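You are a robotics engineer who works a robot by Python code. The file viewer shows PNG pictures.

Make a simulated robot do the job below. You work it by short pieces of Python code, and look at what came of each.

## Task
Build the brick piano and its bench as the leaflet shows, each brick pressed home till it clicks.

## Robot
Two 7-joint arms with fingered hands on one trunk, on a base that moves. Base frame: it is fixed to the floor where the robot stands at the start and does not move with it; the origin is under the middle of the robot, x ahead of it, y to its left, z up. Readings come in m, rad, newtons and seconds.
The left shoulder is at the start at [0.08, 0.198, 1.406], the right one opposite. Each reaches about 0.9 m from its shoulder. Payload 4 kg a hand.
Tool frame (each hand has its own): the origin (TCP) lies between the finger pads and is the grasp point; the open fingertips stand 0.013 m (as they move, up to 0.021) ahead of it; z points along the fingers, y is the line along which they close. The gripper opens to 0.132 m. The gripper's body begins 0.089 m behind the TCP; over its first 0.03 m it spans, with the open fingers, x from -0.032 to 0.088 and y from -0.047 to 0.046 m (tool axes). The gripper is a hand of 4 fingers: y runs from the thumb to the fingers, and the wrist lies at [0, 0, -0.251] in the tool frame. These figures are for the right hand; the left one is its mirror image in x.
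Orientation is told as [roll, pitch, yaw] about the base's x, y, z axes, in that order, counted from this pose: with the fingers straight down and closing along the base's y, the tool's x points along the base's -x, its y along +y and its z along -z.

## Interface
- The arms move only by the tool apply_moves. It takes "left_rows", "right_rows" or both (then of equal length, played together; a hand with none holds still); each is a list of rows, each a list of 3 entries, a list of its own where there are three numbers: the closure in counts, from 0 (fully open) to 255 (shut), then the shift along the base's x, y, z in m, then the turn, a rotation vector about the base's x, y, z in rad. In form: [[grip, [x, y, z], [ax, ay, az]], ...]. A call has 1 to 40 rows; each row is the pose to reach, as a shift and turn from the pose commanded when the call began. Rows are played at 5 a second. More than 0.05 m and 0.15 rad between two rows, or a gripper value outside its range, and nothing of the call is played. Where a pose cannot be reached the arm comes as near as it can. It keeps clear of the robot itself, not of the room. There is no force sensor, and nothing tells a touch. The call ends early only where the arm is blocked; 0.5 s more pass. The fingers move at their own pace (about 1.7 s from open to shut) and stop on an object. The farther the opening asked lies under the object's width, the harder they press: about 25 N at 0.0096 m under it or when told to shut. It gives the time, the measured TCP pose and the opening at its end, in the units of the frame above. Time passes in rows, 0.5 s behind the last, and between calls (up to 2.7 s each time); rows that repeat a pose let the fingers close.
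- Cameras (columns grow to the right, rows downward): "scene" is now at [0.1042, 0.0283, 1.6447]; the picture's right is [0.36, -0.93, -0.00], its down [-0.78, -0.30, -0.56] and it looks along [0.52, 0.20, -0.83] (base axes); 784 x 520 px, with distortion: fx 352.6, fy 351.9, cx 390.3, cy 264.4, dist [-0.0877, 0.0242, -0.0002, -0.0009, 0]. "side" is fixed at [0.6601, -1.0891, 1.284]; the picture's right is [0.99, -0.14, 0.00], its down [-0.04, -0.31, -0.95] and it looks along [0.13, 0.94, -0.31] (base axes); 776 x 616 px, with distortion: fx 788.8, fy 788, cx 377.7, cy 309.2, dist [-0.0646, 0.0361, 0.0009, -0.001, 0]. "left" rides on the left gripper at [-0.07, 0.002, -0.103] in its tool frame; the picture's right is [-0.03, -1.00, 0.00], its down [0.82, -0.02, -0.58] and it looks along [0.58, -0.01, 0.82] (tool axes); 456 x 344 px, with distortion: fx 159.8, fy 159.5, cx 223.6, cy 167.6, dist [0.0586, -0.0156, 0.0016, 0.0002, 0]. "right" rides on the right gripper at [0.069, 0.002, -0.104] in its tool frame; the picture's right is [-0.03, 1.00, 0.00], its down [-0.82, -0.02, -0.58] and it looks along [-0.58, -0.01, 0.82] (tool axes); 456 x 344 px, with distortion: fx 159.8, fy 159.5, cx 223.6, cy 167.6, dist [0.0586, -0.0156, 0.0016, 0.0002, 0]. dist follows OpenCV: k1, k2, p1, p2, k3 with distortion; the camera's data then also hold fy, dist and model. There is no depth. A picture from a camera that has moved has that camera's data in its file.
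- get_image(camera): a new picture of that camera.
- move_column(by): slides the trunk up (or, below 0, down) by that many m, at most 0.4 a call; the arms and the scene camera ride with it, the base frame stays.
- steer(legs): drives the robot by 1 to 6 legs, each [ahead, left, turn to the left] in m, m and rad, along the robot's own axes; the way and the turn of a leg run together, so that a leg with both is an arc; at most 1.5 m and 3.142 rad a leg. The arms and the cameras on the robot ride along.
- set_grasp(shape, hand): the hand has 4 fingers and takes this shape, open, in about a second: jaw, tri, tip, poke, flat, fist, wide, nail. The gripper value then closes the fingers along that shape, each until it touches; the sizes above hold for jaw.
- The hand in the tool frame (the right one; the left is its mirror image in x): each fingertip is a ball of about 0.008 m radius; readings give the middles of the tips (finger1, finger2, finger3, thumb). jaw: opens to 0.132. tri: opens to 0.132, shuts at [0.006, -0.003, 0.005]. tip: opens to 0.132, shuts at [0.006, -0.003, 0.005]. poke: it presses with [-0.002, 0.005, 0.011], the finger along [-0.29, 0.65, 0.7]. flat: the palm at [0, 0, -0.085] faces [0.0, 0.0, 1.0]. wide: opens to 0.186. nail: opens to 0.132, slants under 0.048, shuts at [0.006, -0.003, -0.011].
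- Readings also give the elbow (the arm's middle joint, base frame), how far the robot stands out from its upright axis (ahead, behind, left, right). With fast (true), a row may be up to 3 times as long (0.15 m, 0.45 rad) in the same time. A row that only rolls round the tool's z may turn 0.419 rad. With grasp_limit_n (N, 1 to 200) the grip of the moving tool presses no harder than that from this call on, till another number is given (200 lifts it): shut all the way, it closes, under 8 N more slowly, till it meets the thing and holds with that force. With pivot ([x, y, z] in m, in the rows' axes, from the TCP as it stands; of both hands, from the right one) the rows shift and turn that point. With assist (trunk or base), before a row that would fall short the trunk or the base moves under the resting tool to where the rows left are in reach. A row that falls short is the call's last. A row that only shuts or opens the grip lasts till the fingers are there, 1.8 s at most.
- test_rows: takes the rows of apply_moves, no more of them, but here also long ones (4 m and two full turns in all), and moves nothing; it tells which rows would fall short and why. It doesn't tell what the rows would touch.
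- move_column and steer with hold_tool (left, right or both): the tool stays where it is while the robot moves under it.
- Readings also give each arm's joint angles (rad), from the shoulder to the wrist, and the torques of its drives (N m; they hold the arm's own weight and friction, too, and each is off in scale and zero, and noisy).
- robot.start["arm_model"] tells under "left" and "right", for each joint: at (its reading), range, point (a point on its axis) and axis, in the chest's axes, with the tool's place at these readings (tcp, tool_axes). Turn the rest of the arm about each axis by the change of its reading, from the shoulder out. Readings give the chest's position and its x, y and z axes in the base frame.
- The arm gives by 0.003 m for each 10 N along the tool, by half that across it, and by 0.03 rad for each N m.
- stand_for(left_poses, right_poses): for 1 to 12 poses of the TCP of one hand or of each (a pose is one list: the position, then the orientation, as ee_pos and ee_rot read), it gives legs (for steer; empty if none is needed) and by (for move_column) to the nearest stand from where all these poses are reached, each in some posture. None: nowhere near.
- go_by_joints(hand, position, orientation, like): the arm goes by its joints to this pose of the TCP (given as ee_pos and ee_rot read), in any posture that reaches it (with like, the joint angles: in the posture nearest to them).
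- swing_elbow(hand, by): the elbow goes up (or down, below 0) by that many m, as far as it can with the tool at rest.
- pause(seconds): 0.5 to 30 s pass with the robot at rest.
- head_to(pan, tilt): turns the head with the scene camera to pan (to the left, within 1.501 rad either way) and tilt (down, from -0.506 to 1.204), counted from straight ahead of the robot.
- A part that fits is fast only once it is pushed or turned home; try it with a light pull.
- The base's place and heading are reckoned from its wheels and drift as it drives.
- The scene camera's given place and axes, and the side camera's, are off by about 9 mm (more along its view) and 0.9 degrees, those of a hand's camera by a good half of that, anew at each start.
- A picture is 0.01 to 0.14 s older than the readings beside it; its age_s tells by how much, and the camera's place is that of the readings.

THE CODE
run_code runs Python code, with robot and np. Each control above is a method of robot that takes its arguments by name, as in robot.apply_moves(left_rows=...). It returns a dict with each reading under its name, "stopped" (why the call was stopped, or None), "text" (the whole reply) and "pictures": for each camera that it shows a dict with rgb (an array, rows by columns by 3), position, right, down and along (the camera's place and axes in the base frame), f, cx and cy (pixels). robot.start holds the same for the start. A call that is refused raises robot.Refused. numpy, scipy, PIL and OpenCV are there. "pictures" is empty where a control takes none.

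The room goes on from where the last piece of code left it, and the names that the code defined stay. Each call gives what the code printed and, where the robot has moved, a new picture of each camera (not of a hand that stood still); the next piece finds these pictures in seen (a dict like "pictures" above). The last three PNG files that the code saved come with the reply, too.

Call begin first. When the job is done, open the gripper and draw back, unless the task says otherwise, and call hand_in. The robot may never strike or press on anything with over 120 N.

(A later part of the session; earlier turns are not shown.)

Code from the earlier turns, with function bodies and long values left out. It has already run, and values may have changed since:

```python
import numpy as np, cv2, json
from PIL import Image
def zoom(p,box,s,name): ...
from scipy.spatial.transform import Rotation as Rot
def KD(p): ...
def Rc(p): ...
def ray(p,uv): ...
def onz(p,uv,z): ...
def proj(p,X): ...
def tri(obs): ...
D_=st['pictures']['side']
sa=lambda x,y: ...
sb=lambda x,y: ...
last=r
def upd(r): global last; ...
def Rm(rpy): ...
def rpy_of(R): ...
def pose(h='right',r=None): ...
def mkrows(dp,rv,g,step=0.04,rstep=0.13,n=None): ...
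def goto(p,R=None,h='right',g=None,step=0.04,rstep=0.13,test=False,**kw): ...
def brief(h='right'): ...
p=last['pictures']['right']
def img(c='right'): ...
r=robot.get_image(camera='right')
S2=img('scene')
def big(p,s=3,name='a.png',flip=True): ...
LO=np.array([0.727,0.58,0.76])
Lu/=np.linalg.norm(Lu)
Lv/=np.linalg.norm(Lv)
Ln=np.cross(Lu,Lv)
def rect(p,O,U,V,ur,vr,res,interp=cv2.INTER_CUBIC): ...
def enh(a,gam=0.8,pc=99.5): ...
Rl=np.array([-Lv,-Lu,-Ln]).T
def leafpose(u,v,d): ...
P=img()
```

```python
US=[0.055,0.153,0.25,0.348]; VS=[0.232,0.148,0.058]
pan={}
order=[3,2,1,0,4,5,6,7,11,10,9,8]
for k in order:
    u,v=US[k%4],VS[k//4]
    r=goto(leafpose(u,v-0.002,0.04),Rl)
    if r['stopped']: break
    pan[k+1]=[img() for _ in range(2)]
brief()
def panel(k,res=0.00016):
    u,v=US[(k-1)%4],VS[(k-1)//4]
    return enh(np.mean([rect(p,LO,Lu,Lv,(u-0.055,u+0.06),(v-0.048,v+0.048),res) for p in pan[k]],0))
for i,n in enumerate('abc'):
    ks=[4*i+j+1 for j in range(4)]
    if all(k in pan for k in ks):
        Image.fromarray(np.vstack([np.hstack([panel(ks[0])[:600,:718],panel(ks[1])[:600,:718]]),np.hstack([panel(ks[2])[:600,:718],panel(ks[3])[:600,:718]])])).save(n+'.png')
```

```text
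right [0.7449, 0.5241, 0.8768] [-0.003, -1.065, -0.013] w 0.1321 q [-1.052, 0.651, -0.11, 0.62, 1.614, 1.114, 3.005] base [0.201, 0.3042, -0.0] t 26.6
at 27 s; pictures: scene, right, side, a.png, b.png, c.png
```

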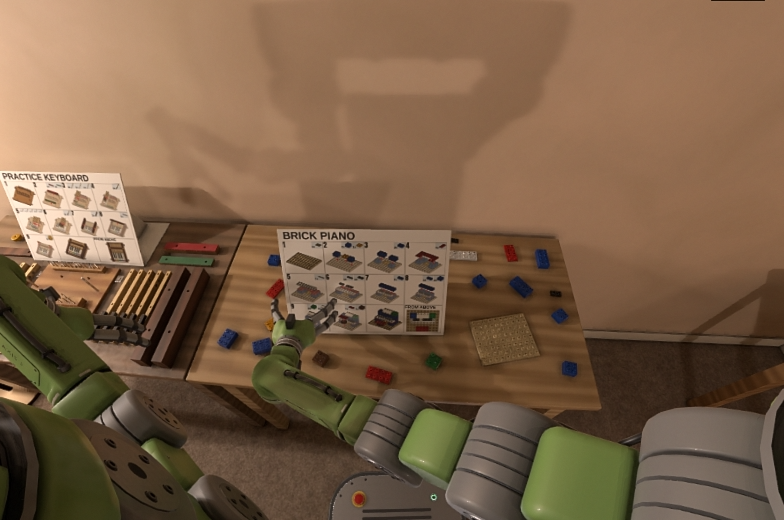

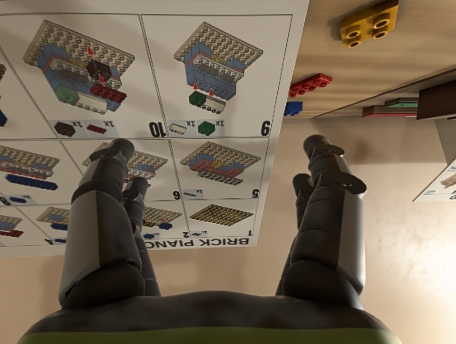

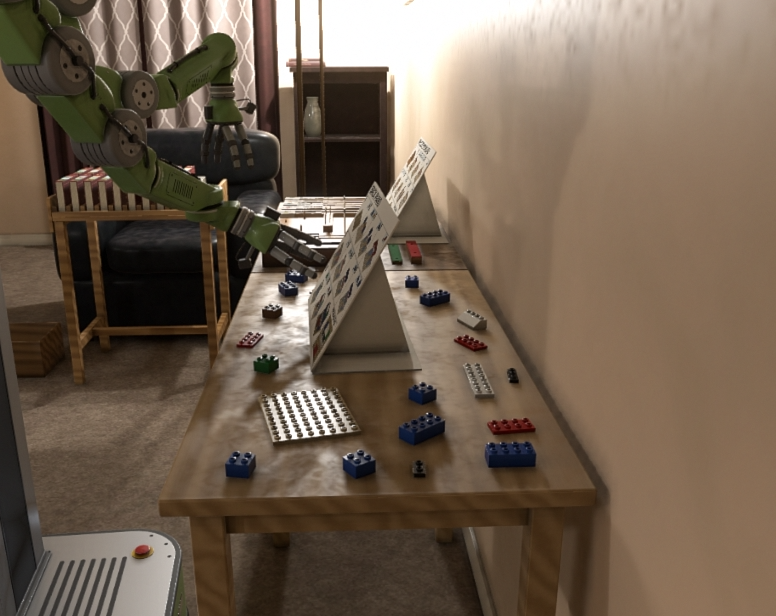

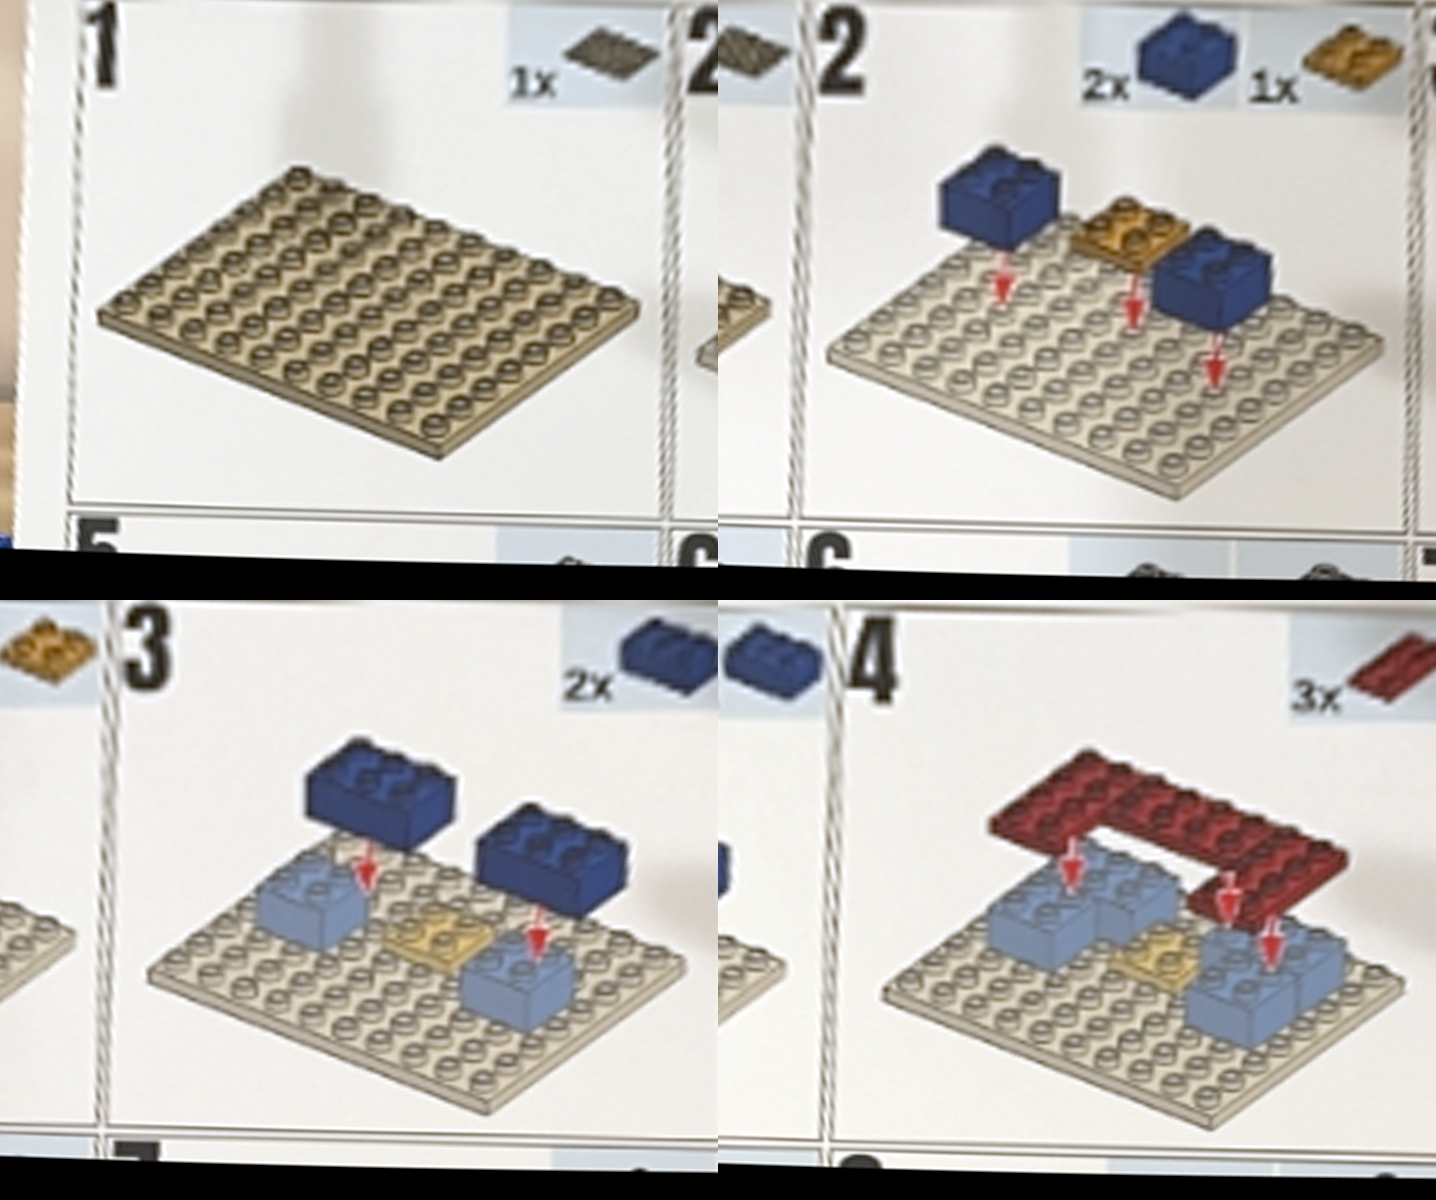

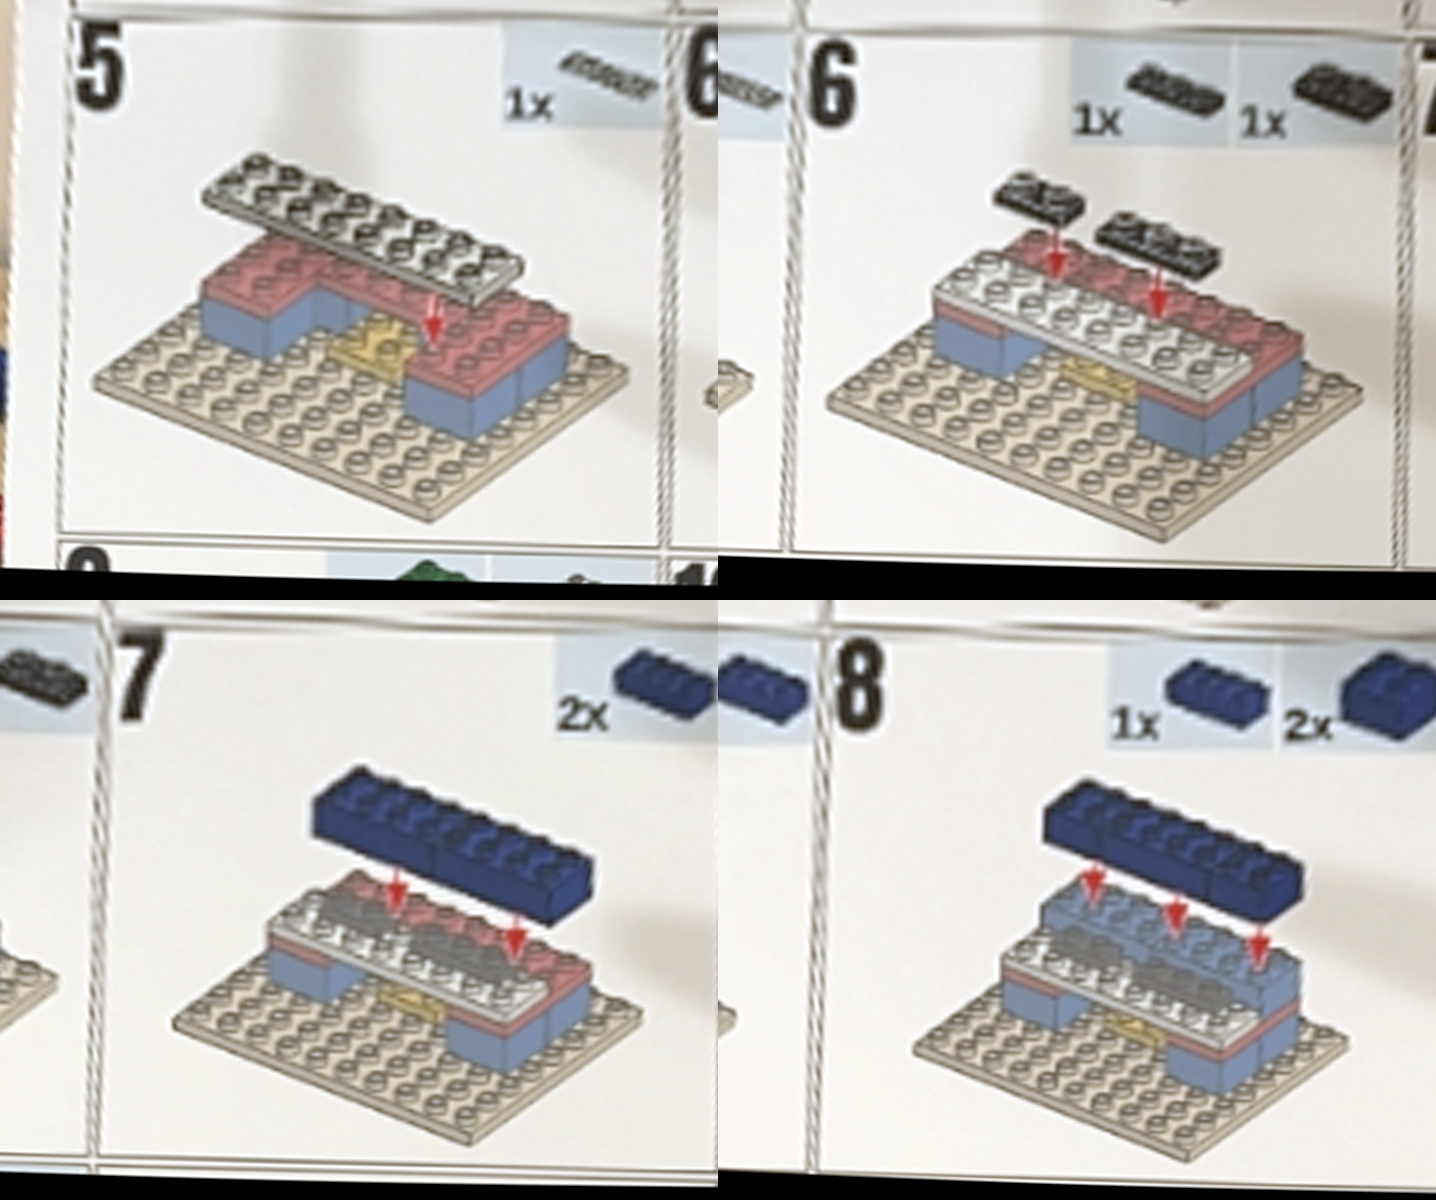

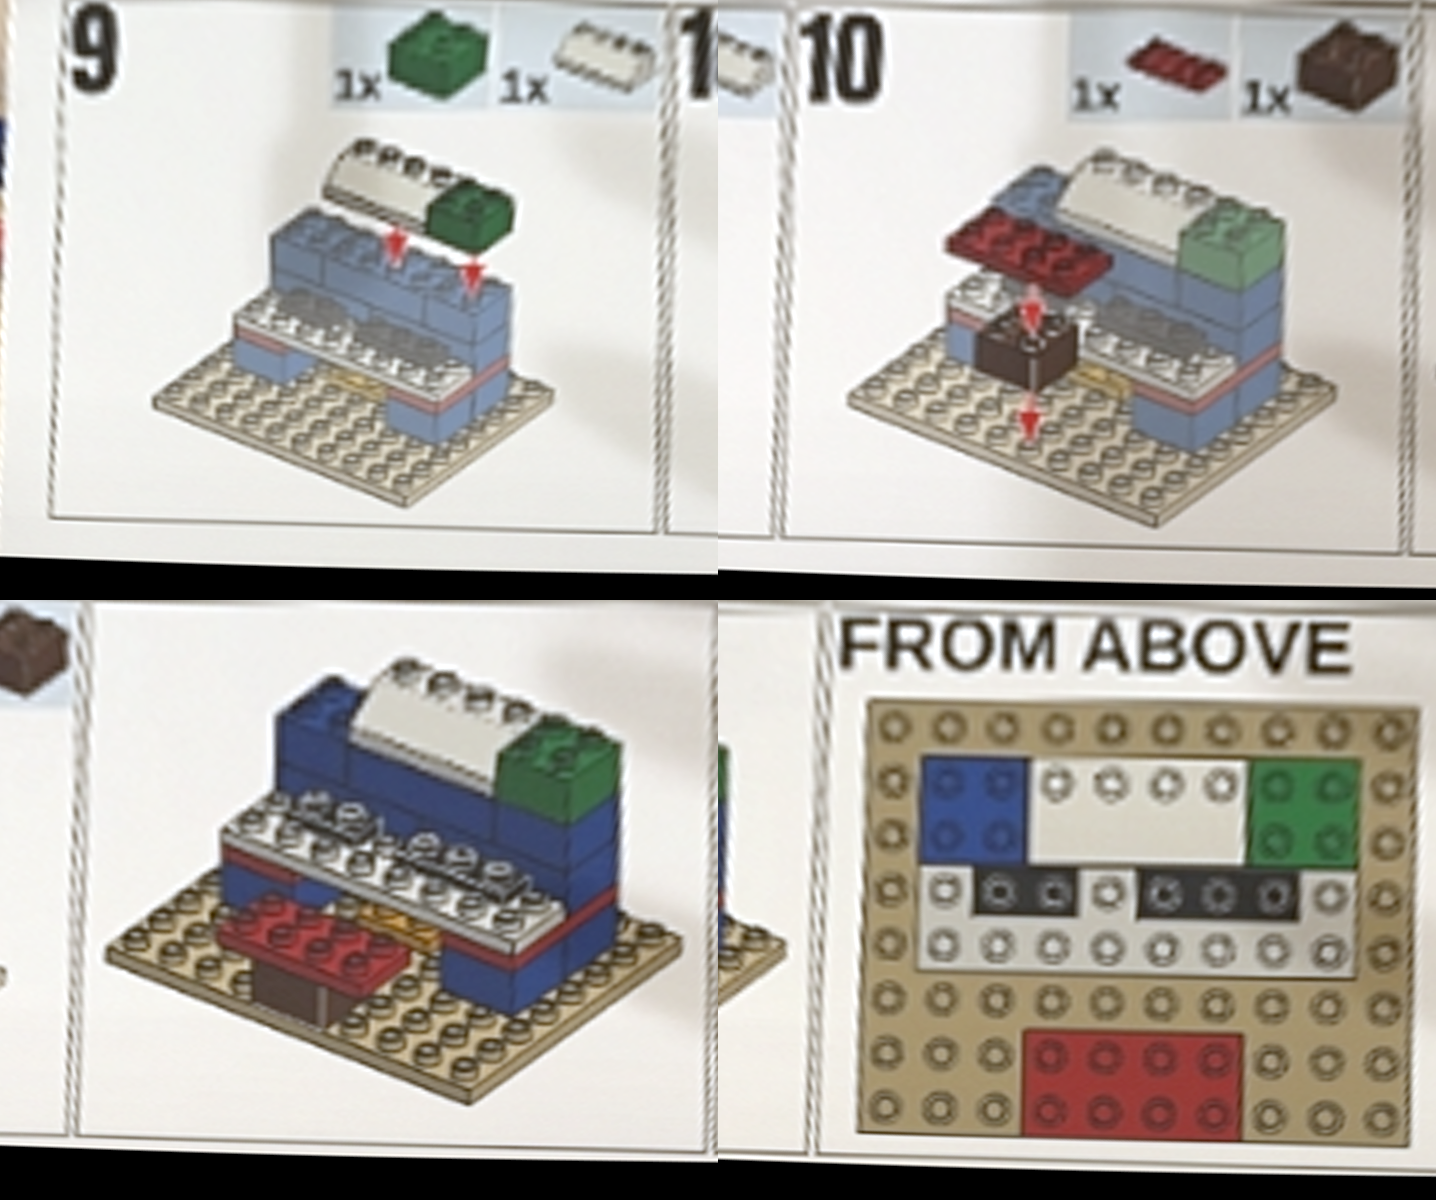

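```python
import pickle
pickle.dump(pan,open('pan.pkl','wb'))
goto([0.66,0.40,0.95],[0,-0.7,0]);brief()
goto([0.64,0.15,0.97],[0,-0.2,0]);brief()
goto([0.70,0.0,0.88],[0,0,0]);brief()
P=img(); big(P)
print(last['text'])
```

```text
right [0.6609, 0.4002, 0.9492] [0.008, -0.702, -0.002] w 0.1321 q [-0.941, -0.11, 0.374, 1.597, 2.072, 1.702, 1.953] base [0.201, 0.3042, 0.001] t 28.8
right [0.641, 0.1497, 0.9692] [0.003, -0.199, 0.004] w 0.1321 q [-0.143, -0.403, 0.719, 1.737, 2.243, 2.351, 0.824] base [0.201, 0.3042, 0.001] t 30.7
right [0.6983, 0.0, 0.8809] [-0.008, -0.004, -0.004] w 0.1321 q [0.244, 0.014, 0.511, 1.222, 2.381, 2.166, 0.574] base [0.201, 0.3042, 0.001] t 32.3
t: 32.3
left_ee_pos: [0.5576, 0.8603, 1.0396]
left_ee_rot: [-0.001, -0.009, 0.6]
left_grip_width: 0.1317
left_shape: jaw
left_fingertips: [[-0.0179, 0.0739, 0.0041], [0.0175, 0.0737, 0.0054], [0.0179, -0.0748, 0.0051], [-0.0177, -0.0745, 0.0057]]
left_joint angles: [0.929, -0.093, 1.264, 0.785, 1.019, -2.538, 2.258]
left_joint torques: [0.93, 12.0, 12.89, 6.76, 0.02, -0.14, 0.07]
left_elbow: [0.3773, 0.6193, 1.2097]
right_ee_pos: [0.6983, 0.0, 0.8809]
right_ee_rot: [-0.008, -0.004, -0.004]
right_grip_width: 0.1321
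right_shape: jaw
right_fingertips: [[0.0177, 0.0741, 0.004], [-0.0178, 0.0742, 0.0049], [-0.0169, -0.0748, 0.0045], [0.0183, -0.0742, 0.0058]]
right_joint angles: [0.244, 0.014, 0.511, 1.222, 2.381, 2.166, 0.574]
right_joint torques: [-0.12, 6.51, 12.33, 9.2, -0.01, -0.15, 0.08]
right_elbow: [0.3966, 0.0741, 1.1146]
right joints allow a turn about the tool's z of: [2.443, -3.665]
trunk travel left (down, up): [-0.823, 0.017]
robot x, y, heading: [0.201, 0.3042, 0.001]
stands out: [0.554, 0.275, 0.643, 0.384]
chest position: [0.2058, 0.3013, 1.4074]
chest axes: [[1.0, -0.0008, -0.0017], [0.0008, 1.0, -0.0007], [0.0018, 0.0007, 1.0]]
head pan, tilt: [0.0, 0.949]
at 32 s; pictures: scene, right, side, a.png
```

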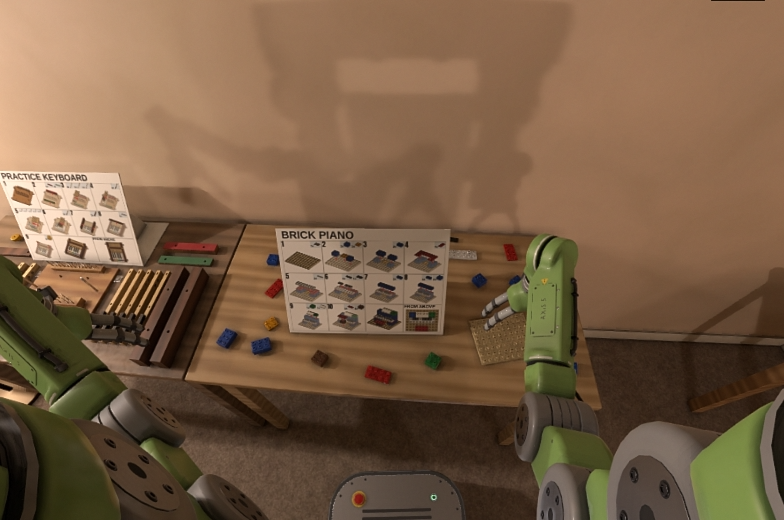

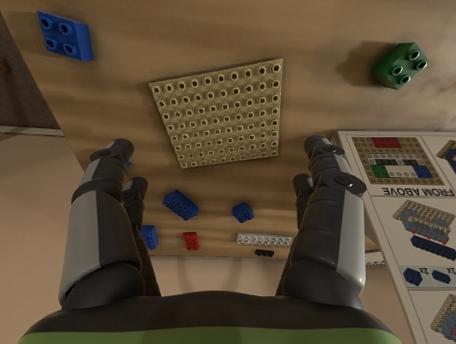

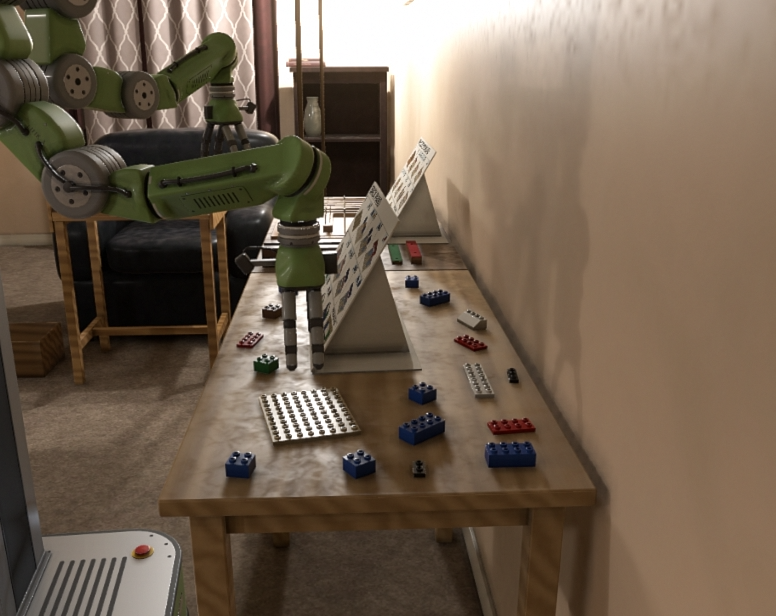

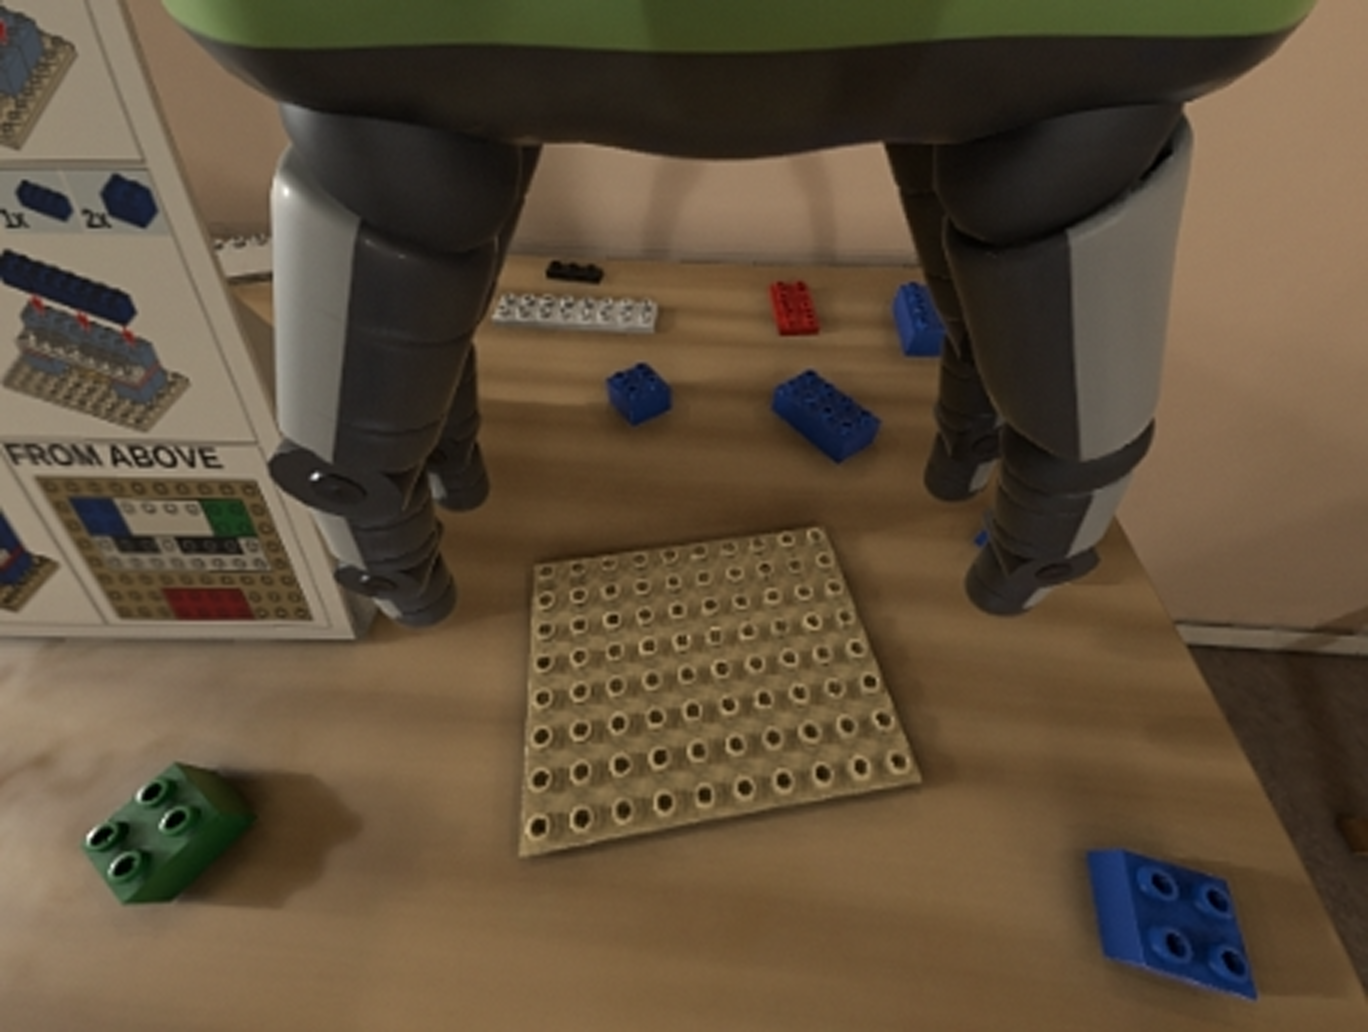

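```python
def snap(c='right',n=1):
    p=img(c)
    if n>1:
        acc=p['rgb'].astype(np.float32)
        for _ in range(n-1): acc+=img(c)['rgb']
        p['rgb']=np.clip(acc/n+.5,0,255).astype(np.uint8)
    p['tp'],p['tR']=pose('right'); p['tips']=np.array(last['right_fingertips']); p['w']=last['right_grip_width']; p['t']=last['t']
    p['q']=np.array(last['right_joint angles'])
    return p
cal=[snap()]
poses=[([0.72,0.0,0.81],[0,0,0.16]),([0.70,0.0,0.83],[0,-0.45,0.16]),([0.74,0.0,0.83],[0,0.2,0.16]),([0.72,0.02,0.83],[0.3,0,0.16]),([0.72,-0.03,0.83],[-0.25,0,0.16]),
([0.72,0.01,0.82],[0,0,0.95]),([0.70,0.02,0.81],[0,0,1.73]),([0.70,0.02,0.87],[0,0,1.73]),([0.67,0.02,0.82],[0,0,2.5]),([0.67,0.0,0.81],[0,0,3.1]),([0.70,0.0,0.86],[0,0,1.5]),([0.70,0.0,0.86],[0,0,0]),([0.72,-0.02,0.82],[0,0,-0.7]),([0.70,-0.03,0.81],[0,0,-1.41]),([0.70,-0.03,0.87],[0,0,-1.41]),([0.70,0.0,0.86],[0,0,0.16])]
for p,o in poses:
    r=goto(p,o)
    if r['stopped']: break
    cal.append(snap()); brief()
ims=[c['rgb'] for c in cal]
while len(ims)%4: ims.append(ims[0]*0)
Image.fromarray(np.vstack([np.hstack(ims[i:i+4]) for i in range(0,len(ims),4)])).save('a.png')
for c in cal:
    print(c['tR'].T@(c['position']-c['tp']),Rot.from_matrix(c['tR'].T@Rc(c)).as_rotvec())
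```

```text
right [0.7203, -0.0005, 0.8096] [0.005, 0.009, 0.164] w 0.1321 q [0.237, 0.204, 0.3, 1.007, 2.562, 1.84, 0.588] base [0.201, 0.3042, 0.001] t 33.2
right [0.7038, 0.0002, 0.8255] [-0.004, -0.364, 0.163] w 0.1321 q [0.339, -0.143, 0.342, 1.426, 2.861, 1.552, 0.595] base [0.201, 0.3042, 0.001] t 35.0
right [0.7424, 0.0016, 0.8308] [0.0, 0.204, 0.16] w 0.1321 q [0.185, 0.485, 0.232, 0.726, 2.412, 1.998, 0.567] base [0.201, 0.3042, -0.0] t 36.5
right [0.7195, 0.0196, 0.8282] [0.303, -0.002, 0.153] w 0.1321 q [0.344, 0.279, 0.309, 0.927, 2.728, 2.033, 0.396] base [0.201, 0.3042, 0.001] t 37.6
right [0.7186, -0.0304, 0.8316] [-0.253, -0.002, 0.158] w 0.1321 q [0.168, 0.094, 0.367, 1.141, 2.323, 1.838, 0.667] base [0.201, 0.3042, 0.001] t 39.1
right [0.7194, 0.0099, 0.8194] [0.006, 0.004, 0.957] w 0.1321 q [0.211, 0.143, 0.401, 1.011, 2.536, 1.894, -0.206] base [0.201, 0.3042, 0.001] t 40.8
right [0.7014, 0.0207, 0.8112] [-0.009, -0.002, 1.734] w 0.1321 q [0.202, 0.035, 0.471, 1.035, 2.555, 1.862, -0.958] base [0.201, 0.3042, 0.001] t 42.4
right [0.7001, 0.0191, 0.87] [0.001, -0.002, 1.724] w 0.1321 q [0.204, -0.038, 0.625, 1.115, 2.426, 2.103, -1.075] base [0.201, 0.3042, 0.001] t 43.3
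right [0.67, 0.0215, 0.8206] [0.006, 0.002, 2.503] w 0.1321 q [0.211, -0.133, 0.616, 1.094, 2.519, 1.916, -1.761] base [0.201, 0.3042, 0.001] t 45.2
right [0.6688, -0.0014, 0.8087] [0.0, -0.001, 3.096] w 0.1321 q [0.269, -0.113, 0.63, 1.012, 2.555, 1.852, -2.381] base [0.201, 0.3042, 0.001] t 46.6
right [0.7016, 0.0007, 0.8597] [-0.001, 0.006, 1.5] w 0.1321 q [0.243, -0.003, 0.576, 1.108, 2.44, 2.065, -0.871] base [0.201, 0.3042, 0.001] t 49.6
right [0.6987, 0.0002, 0.8603] [-0.003, -0.004, -0.004] w 0.1321 q [0.248, 0.047, 0.438, 1.229, 2.417, 2.11, 0.606] base [0.201, 0.3042, 0.001] t 52.3
right [0.7203, -0.021, 0.8207] [0.0, -0.004, -0.693] w 0.1321 q [0.279, 0.225, 0.25, 1.098, 2.529, 1.906, 1.37] base [0.201, 0.3042, 0.001] t 54.1
right [0.7002, -0.0299, 0.8092] [-0.001, 0.002, -1.414] w 0.1321 q [0.314, 0.192, 0.213, 1.161, 2.532, 1.904, 2.058] base [0.201, 0.3042, 0.001] t 55.8
right [0.7007, -0.0284, 0.8699] [0.001, 0.001, -1.412] w 0.1321 q [0.312, 0.124, 0.351, 1.272, 2.386, 2.169, 1.911] base [0.201, 0.3042, 0.001] t 56.6
right [0.6994, 0.0007, 0.8592] [-0.001, -0.001, 0.166] w 0.1321 q [0.25, 0.038, 0.469, 1.197, 2.426, 2.103, 0.438] base [0.201, 0.3042, 0.001] t 59.5
[ 0.0693  0.0025 -0.1027] [-0.4783 -0.489   1.5414]
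[ 0.0695  0.0025 -0.1032] [-0.4772 -0.4906  1.5407]
[ 0.0692  0.0032 -0.1029] [-0.4781 -0.4908  1.5421]
[ 0.0701  0.0026 -0.1018] [-0.4755 -0.4906  1.5411]
[ 0.0712  0.0021 -0.1041] [-0.4786 -0.4913  1.542 ]
[ 0.07    0.0042 -0.1032] [-0.4743 -0.4905  1.5397]
[ 0.0686  0.0025 -0.1022] [-0.4793 -0.49    1.541 ]
[ 0.0686  0.0028 -0.1023] [-0.4791 -0.487   1.5423]
[ 0.0671  0.0038 -0.1008] [-0.4783 -0.4914  1.5407]
[ 0.0683  0.0016 -0.1023] [-0.4785 -0.4897  1.5413]
[ 0.0685  0.0004 -0.1027] [-0.4796 -0.4902  1.5411]
[ 0.0686  0.0037 -0.1025] [-0.4778 -0.4906  1.5394]
[ 0.071   0.0018 -0.1035] [-0.4768 -0.4917  1.5427]
[ 0.0711  0.0022 -0.1023] [-0.4781 -0.4894  1.5401]
[ 0.073   0.0005 -0.1036] [-0.4754 -0.4893  1.5404]
[ 0.0696  0.0001 -0.1035] [-0.4778 -0.491   1.5383]
[ 0.071   0.0007 -0.1034] [-0.4795 -0.4908  1.5419]
at 60 s; pictures: scene, right, side, a.png
```

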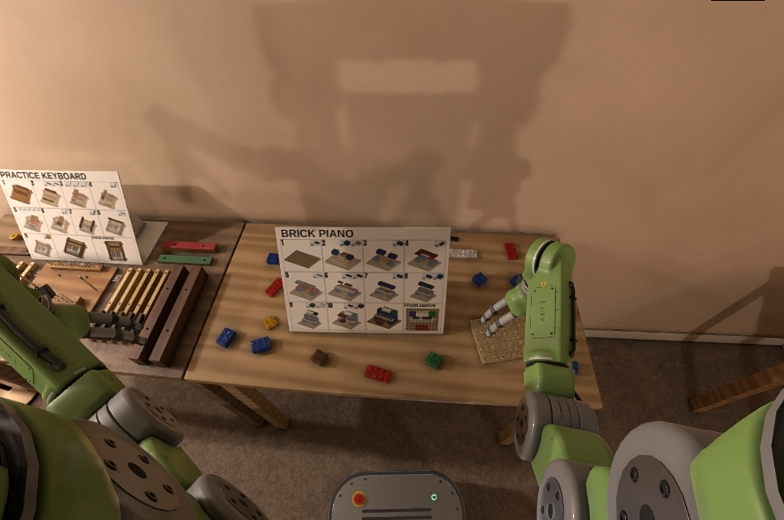

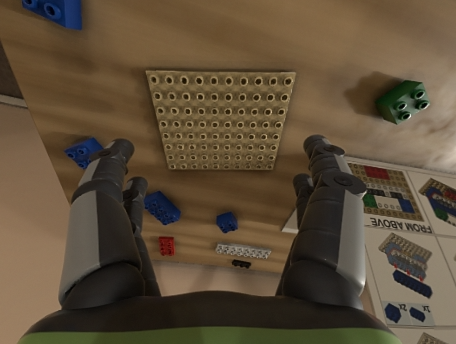

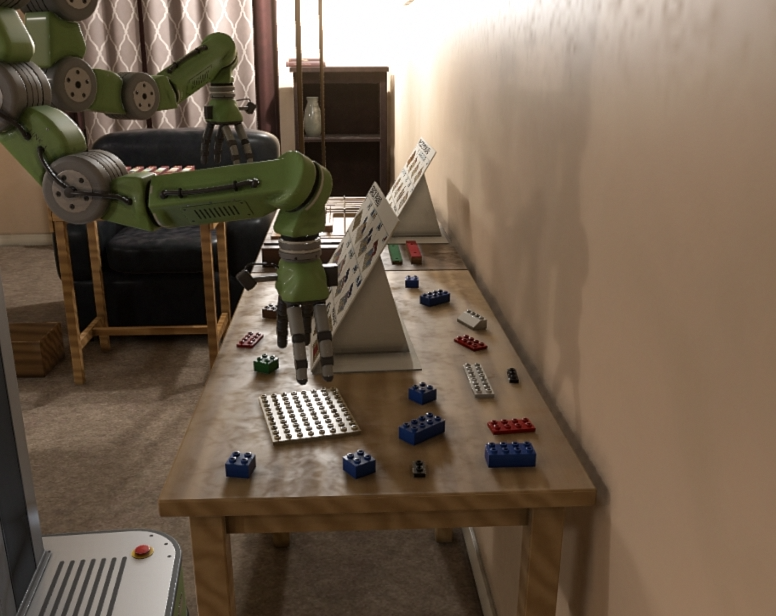

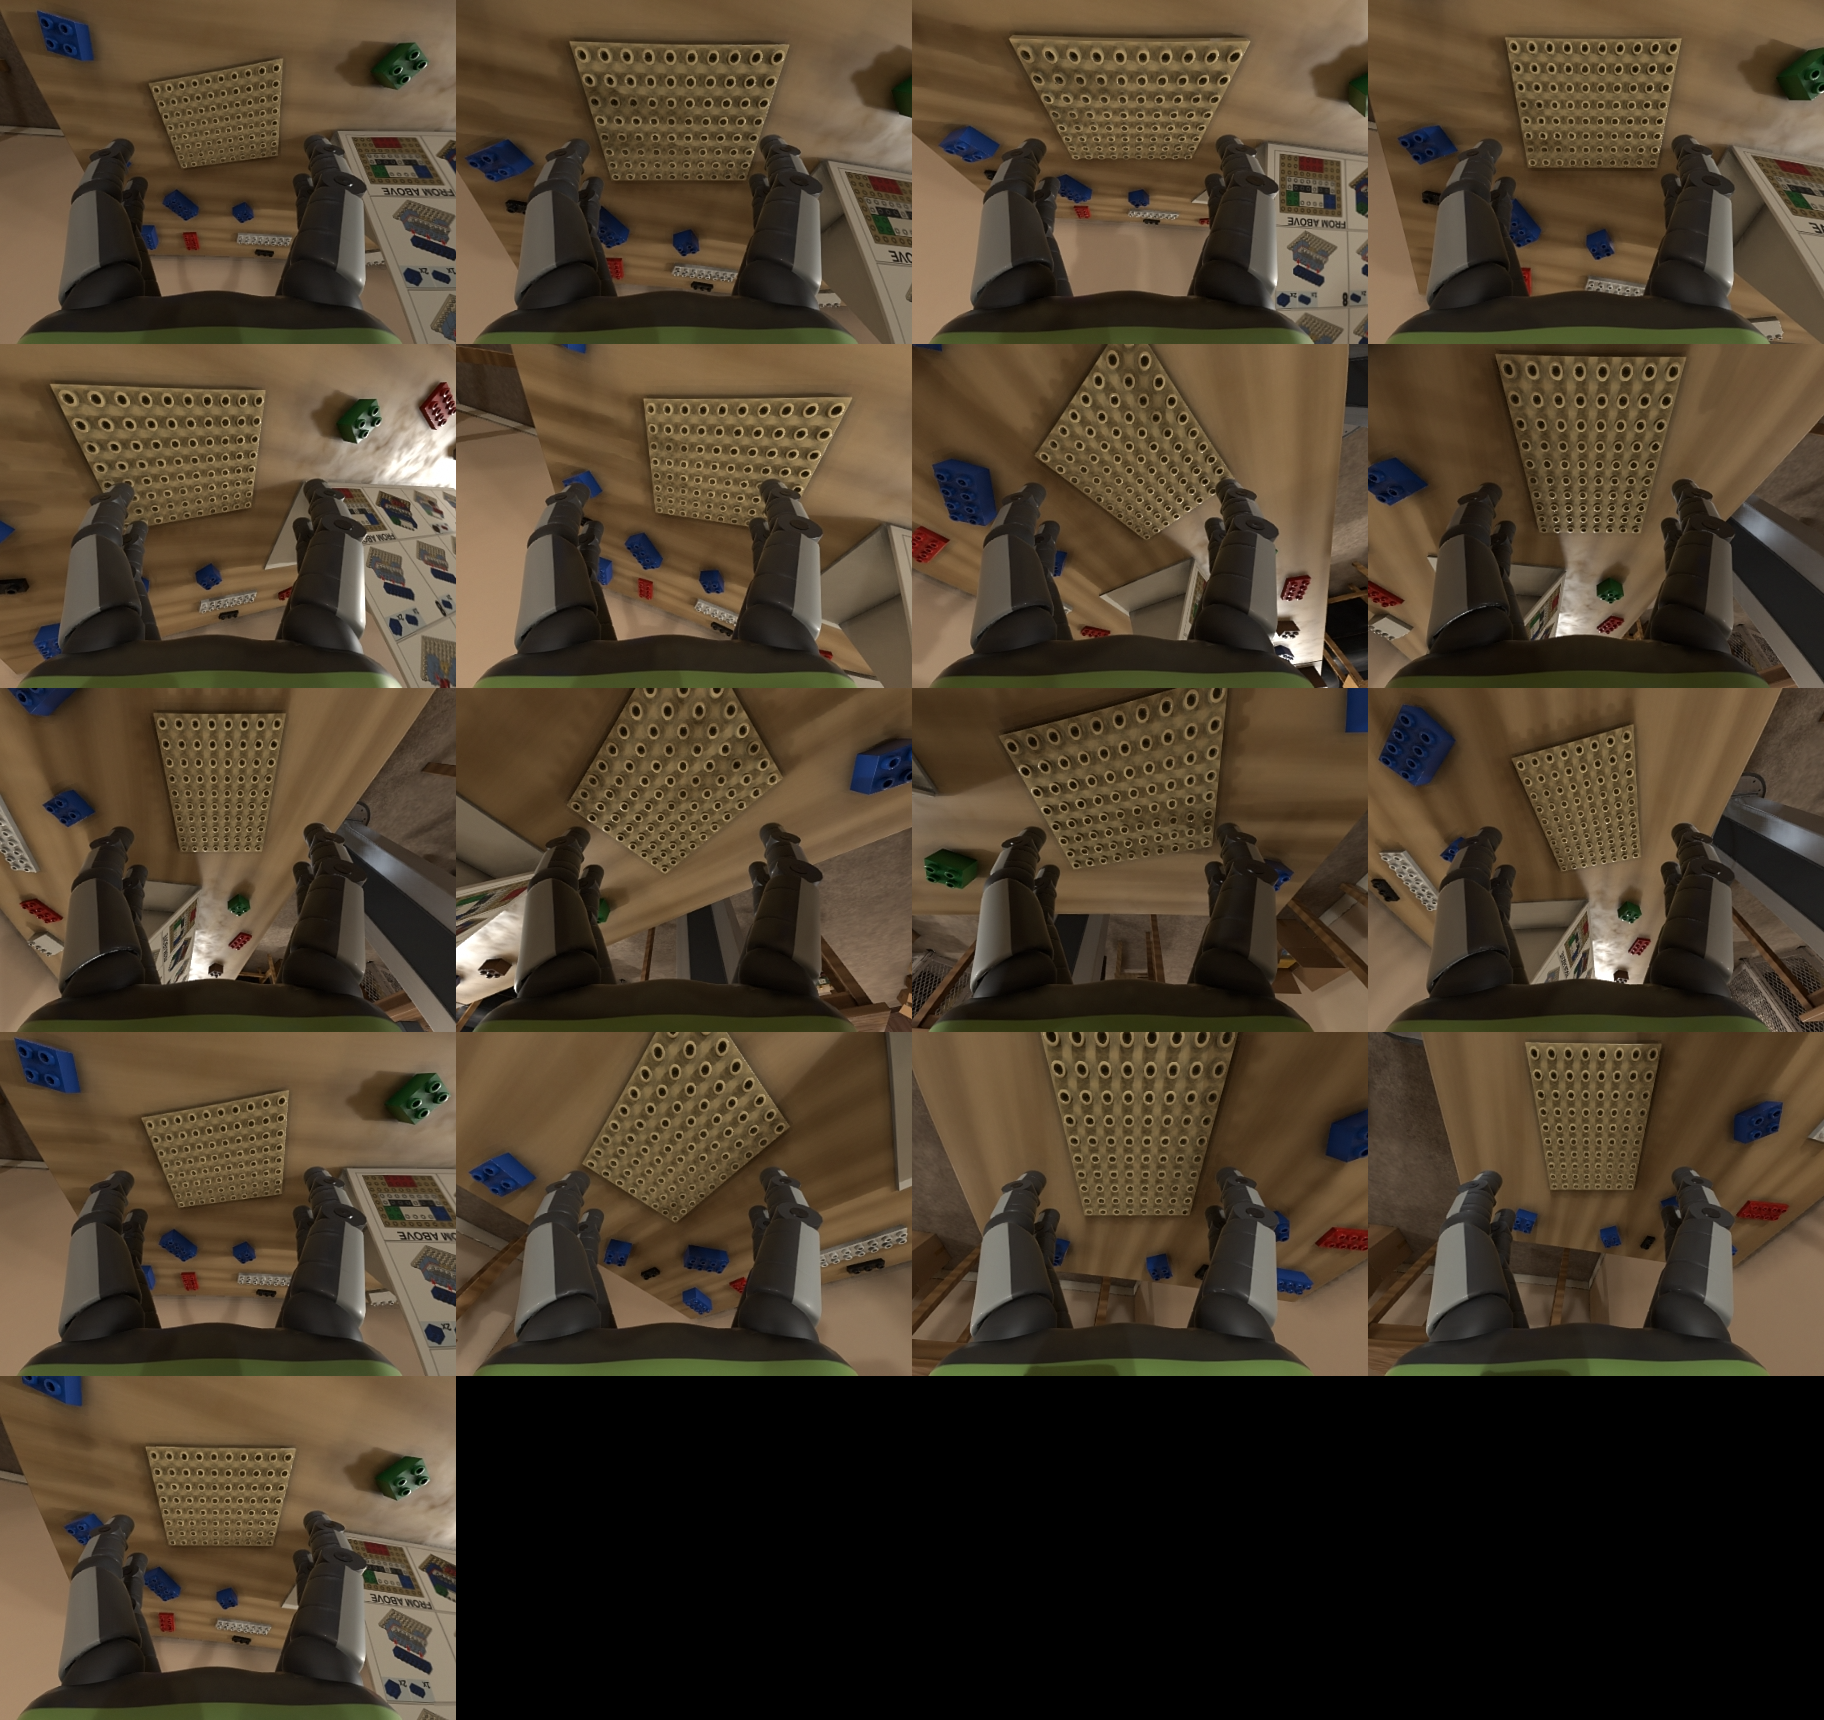

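```python
goto([0.72,0.0,0.81],[0,0,0.16]);brief()
for i in range(8):
    upd(robot.pause(seconds=0.5)); c=snap()
    print(last['t'],c['tp'],last['right_ee_rot'],c['tR'].T@(c['position']-c['tp']),c['age_s'],last['chest position'])
EX=np.array([1.,0,0]);EY=np.array([0,1.,0]);EZ=np.array([0,0,1.])
c=snap(n=4)
def top(p,cx,cy,z,half=0.1,res=0.0002,yaw=0,halfv=None):
    # picture: up = +x(rotated), right = -y
    U=np.array([np.sin(yaw),-np.cos(yaw),0]);V=np.array([np.cos(yaw),np.sin(yaw),0])
    hv=halfv or half
    return rect(p,np.array([cx,cy,z]),U,V,(-half,half),(-hv,hv),res)
Image.fromarray(enh(top(c,0.705,0,0.766,0.11,0.0002,0.16,0.09))).save('a.png')
```

```text
right [0.72, -0.0006, 0.8122] [0.002, -0.003, 0.16] w 0.1321 q [0.239, 0.185, 0.311, 1.045, 2.552, 1.866, 0.576] base [0.201, 0.3042, 0.001] t 60.5
61.0 [ 0.7201 -0.0008  0.81  ] [0.002, -0.003, 0.16] [ 0.0704  0.0032 -0.1026] 0.049 [0.2074, 0.3016, 1.4049]
61.5 [ 0.7198 -0.0008  0.8102] [0.002, -0.003, 0.16] [ 0.0703  0.0033 -0.1025] 0.026 [0.207, 0.3016, 1.4049]
62.0 [ 0.7197 -0.0008  0.8103] [0.002, -0.003, 0.16] [ 0.0703  0.0033 -0.1025] 0.038 [0.2069, 0.3016, 1.4049]
62.5 [ 0.7198 -0.0008  0.8102] [0.002, -0.003, 0.16] [ 0.0704  0.0032 -0.1026] 0.049 [0.207, 0.3016, 1.4049]
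63.1 [ 0.7198 -0.0008  0.8102] [0.002, -0.003, 0.16] [ 0.0704  0.0032 -0.1026] 0.027 [0.207, 0.3016, 1.4049]
63.6 [ 0.7198 -0.0008  0.8102] [0.002, -0.003, 0.16] [ 0.0704  0.0032 -0.1026] 0.038 [0.207, 0.3016, 1.4049]
64.1 [ 0.7198 -0.0008  0.8102] [0.002, -0.003, 0.16] [ 0.0704  0.0033 -0.1026] 0.049 [0.207, 0.3016, 1.4049]
64.6 [ 0.7198 -0.0008  0.8102] [0.002, -0.003, 0.16] [ 0.0704  0.0033 -0.1026] 0.027 [0.207, 0.3016, 1.4049]
at 65 s; pictures: scene, right, side, a.png
```

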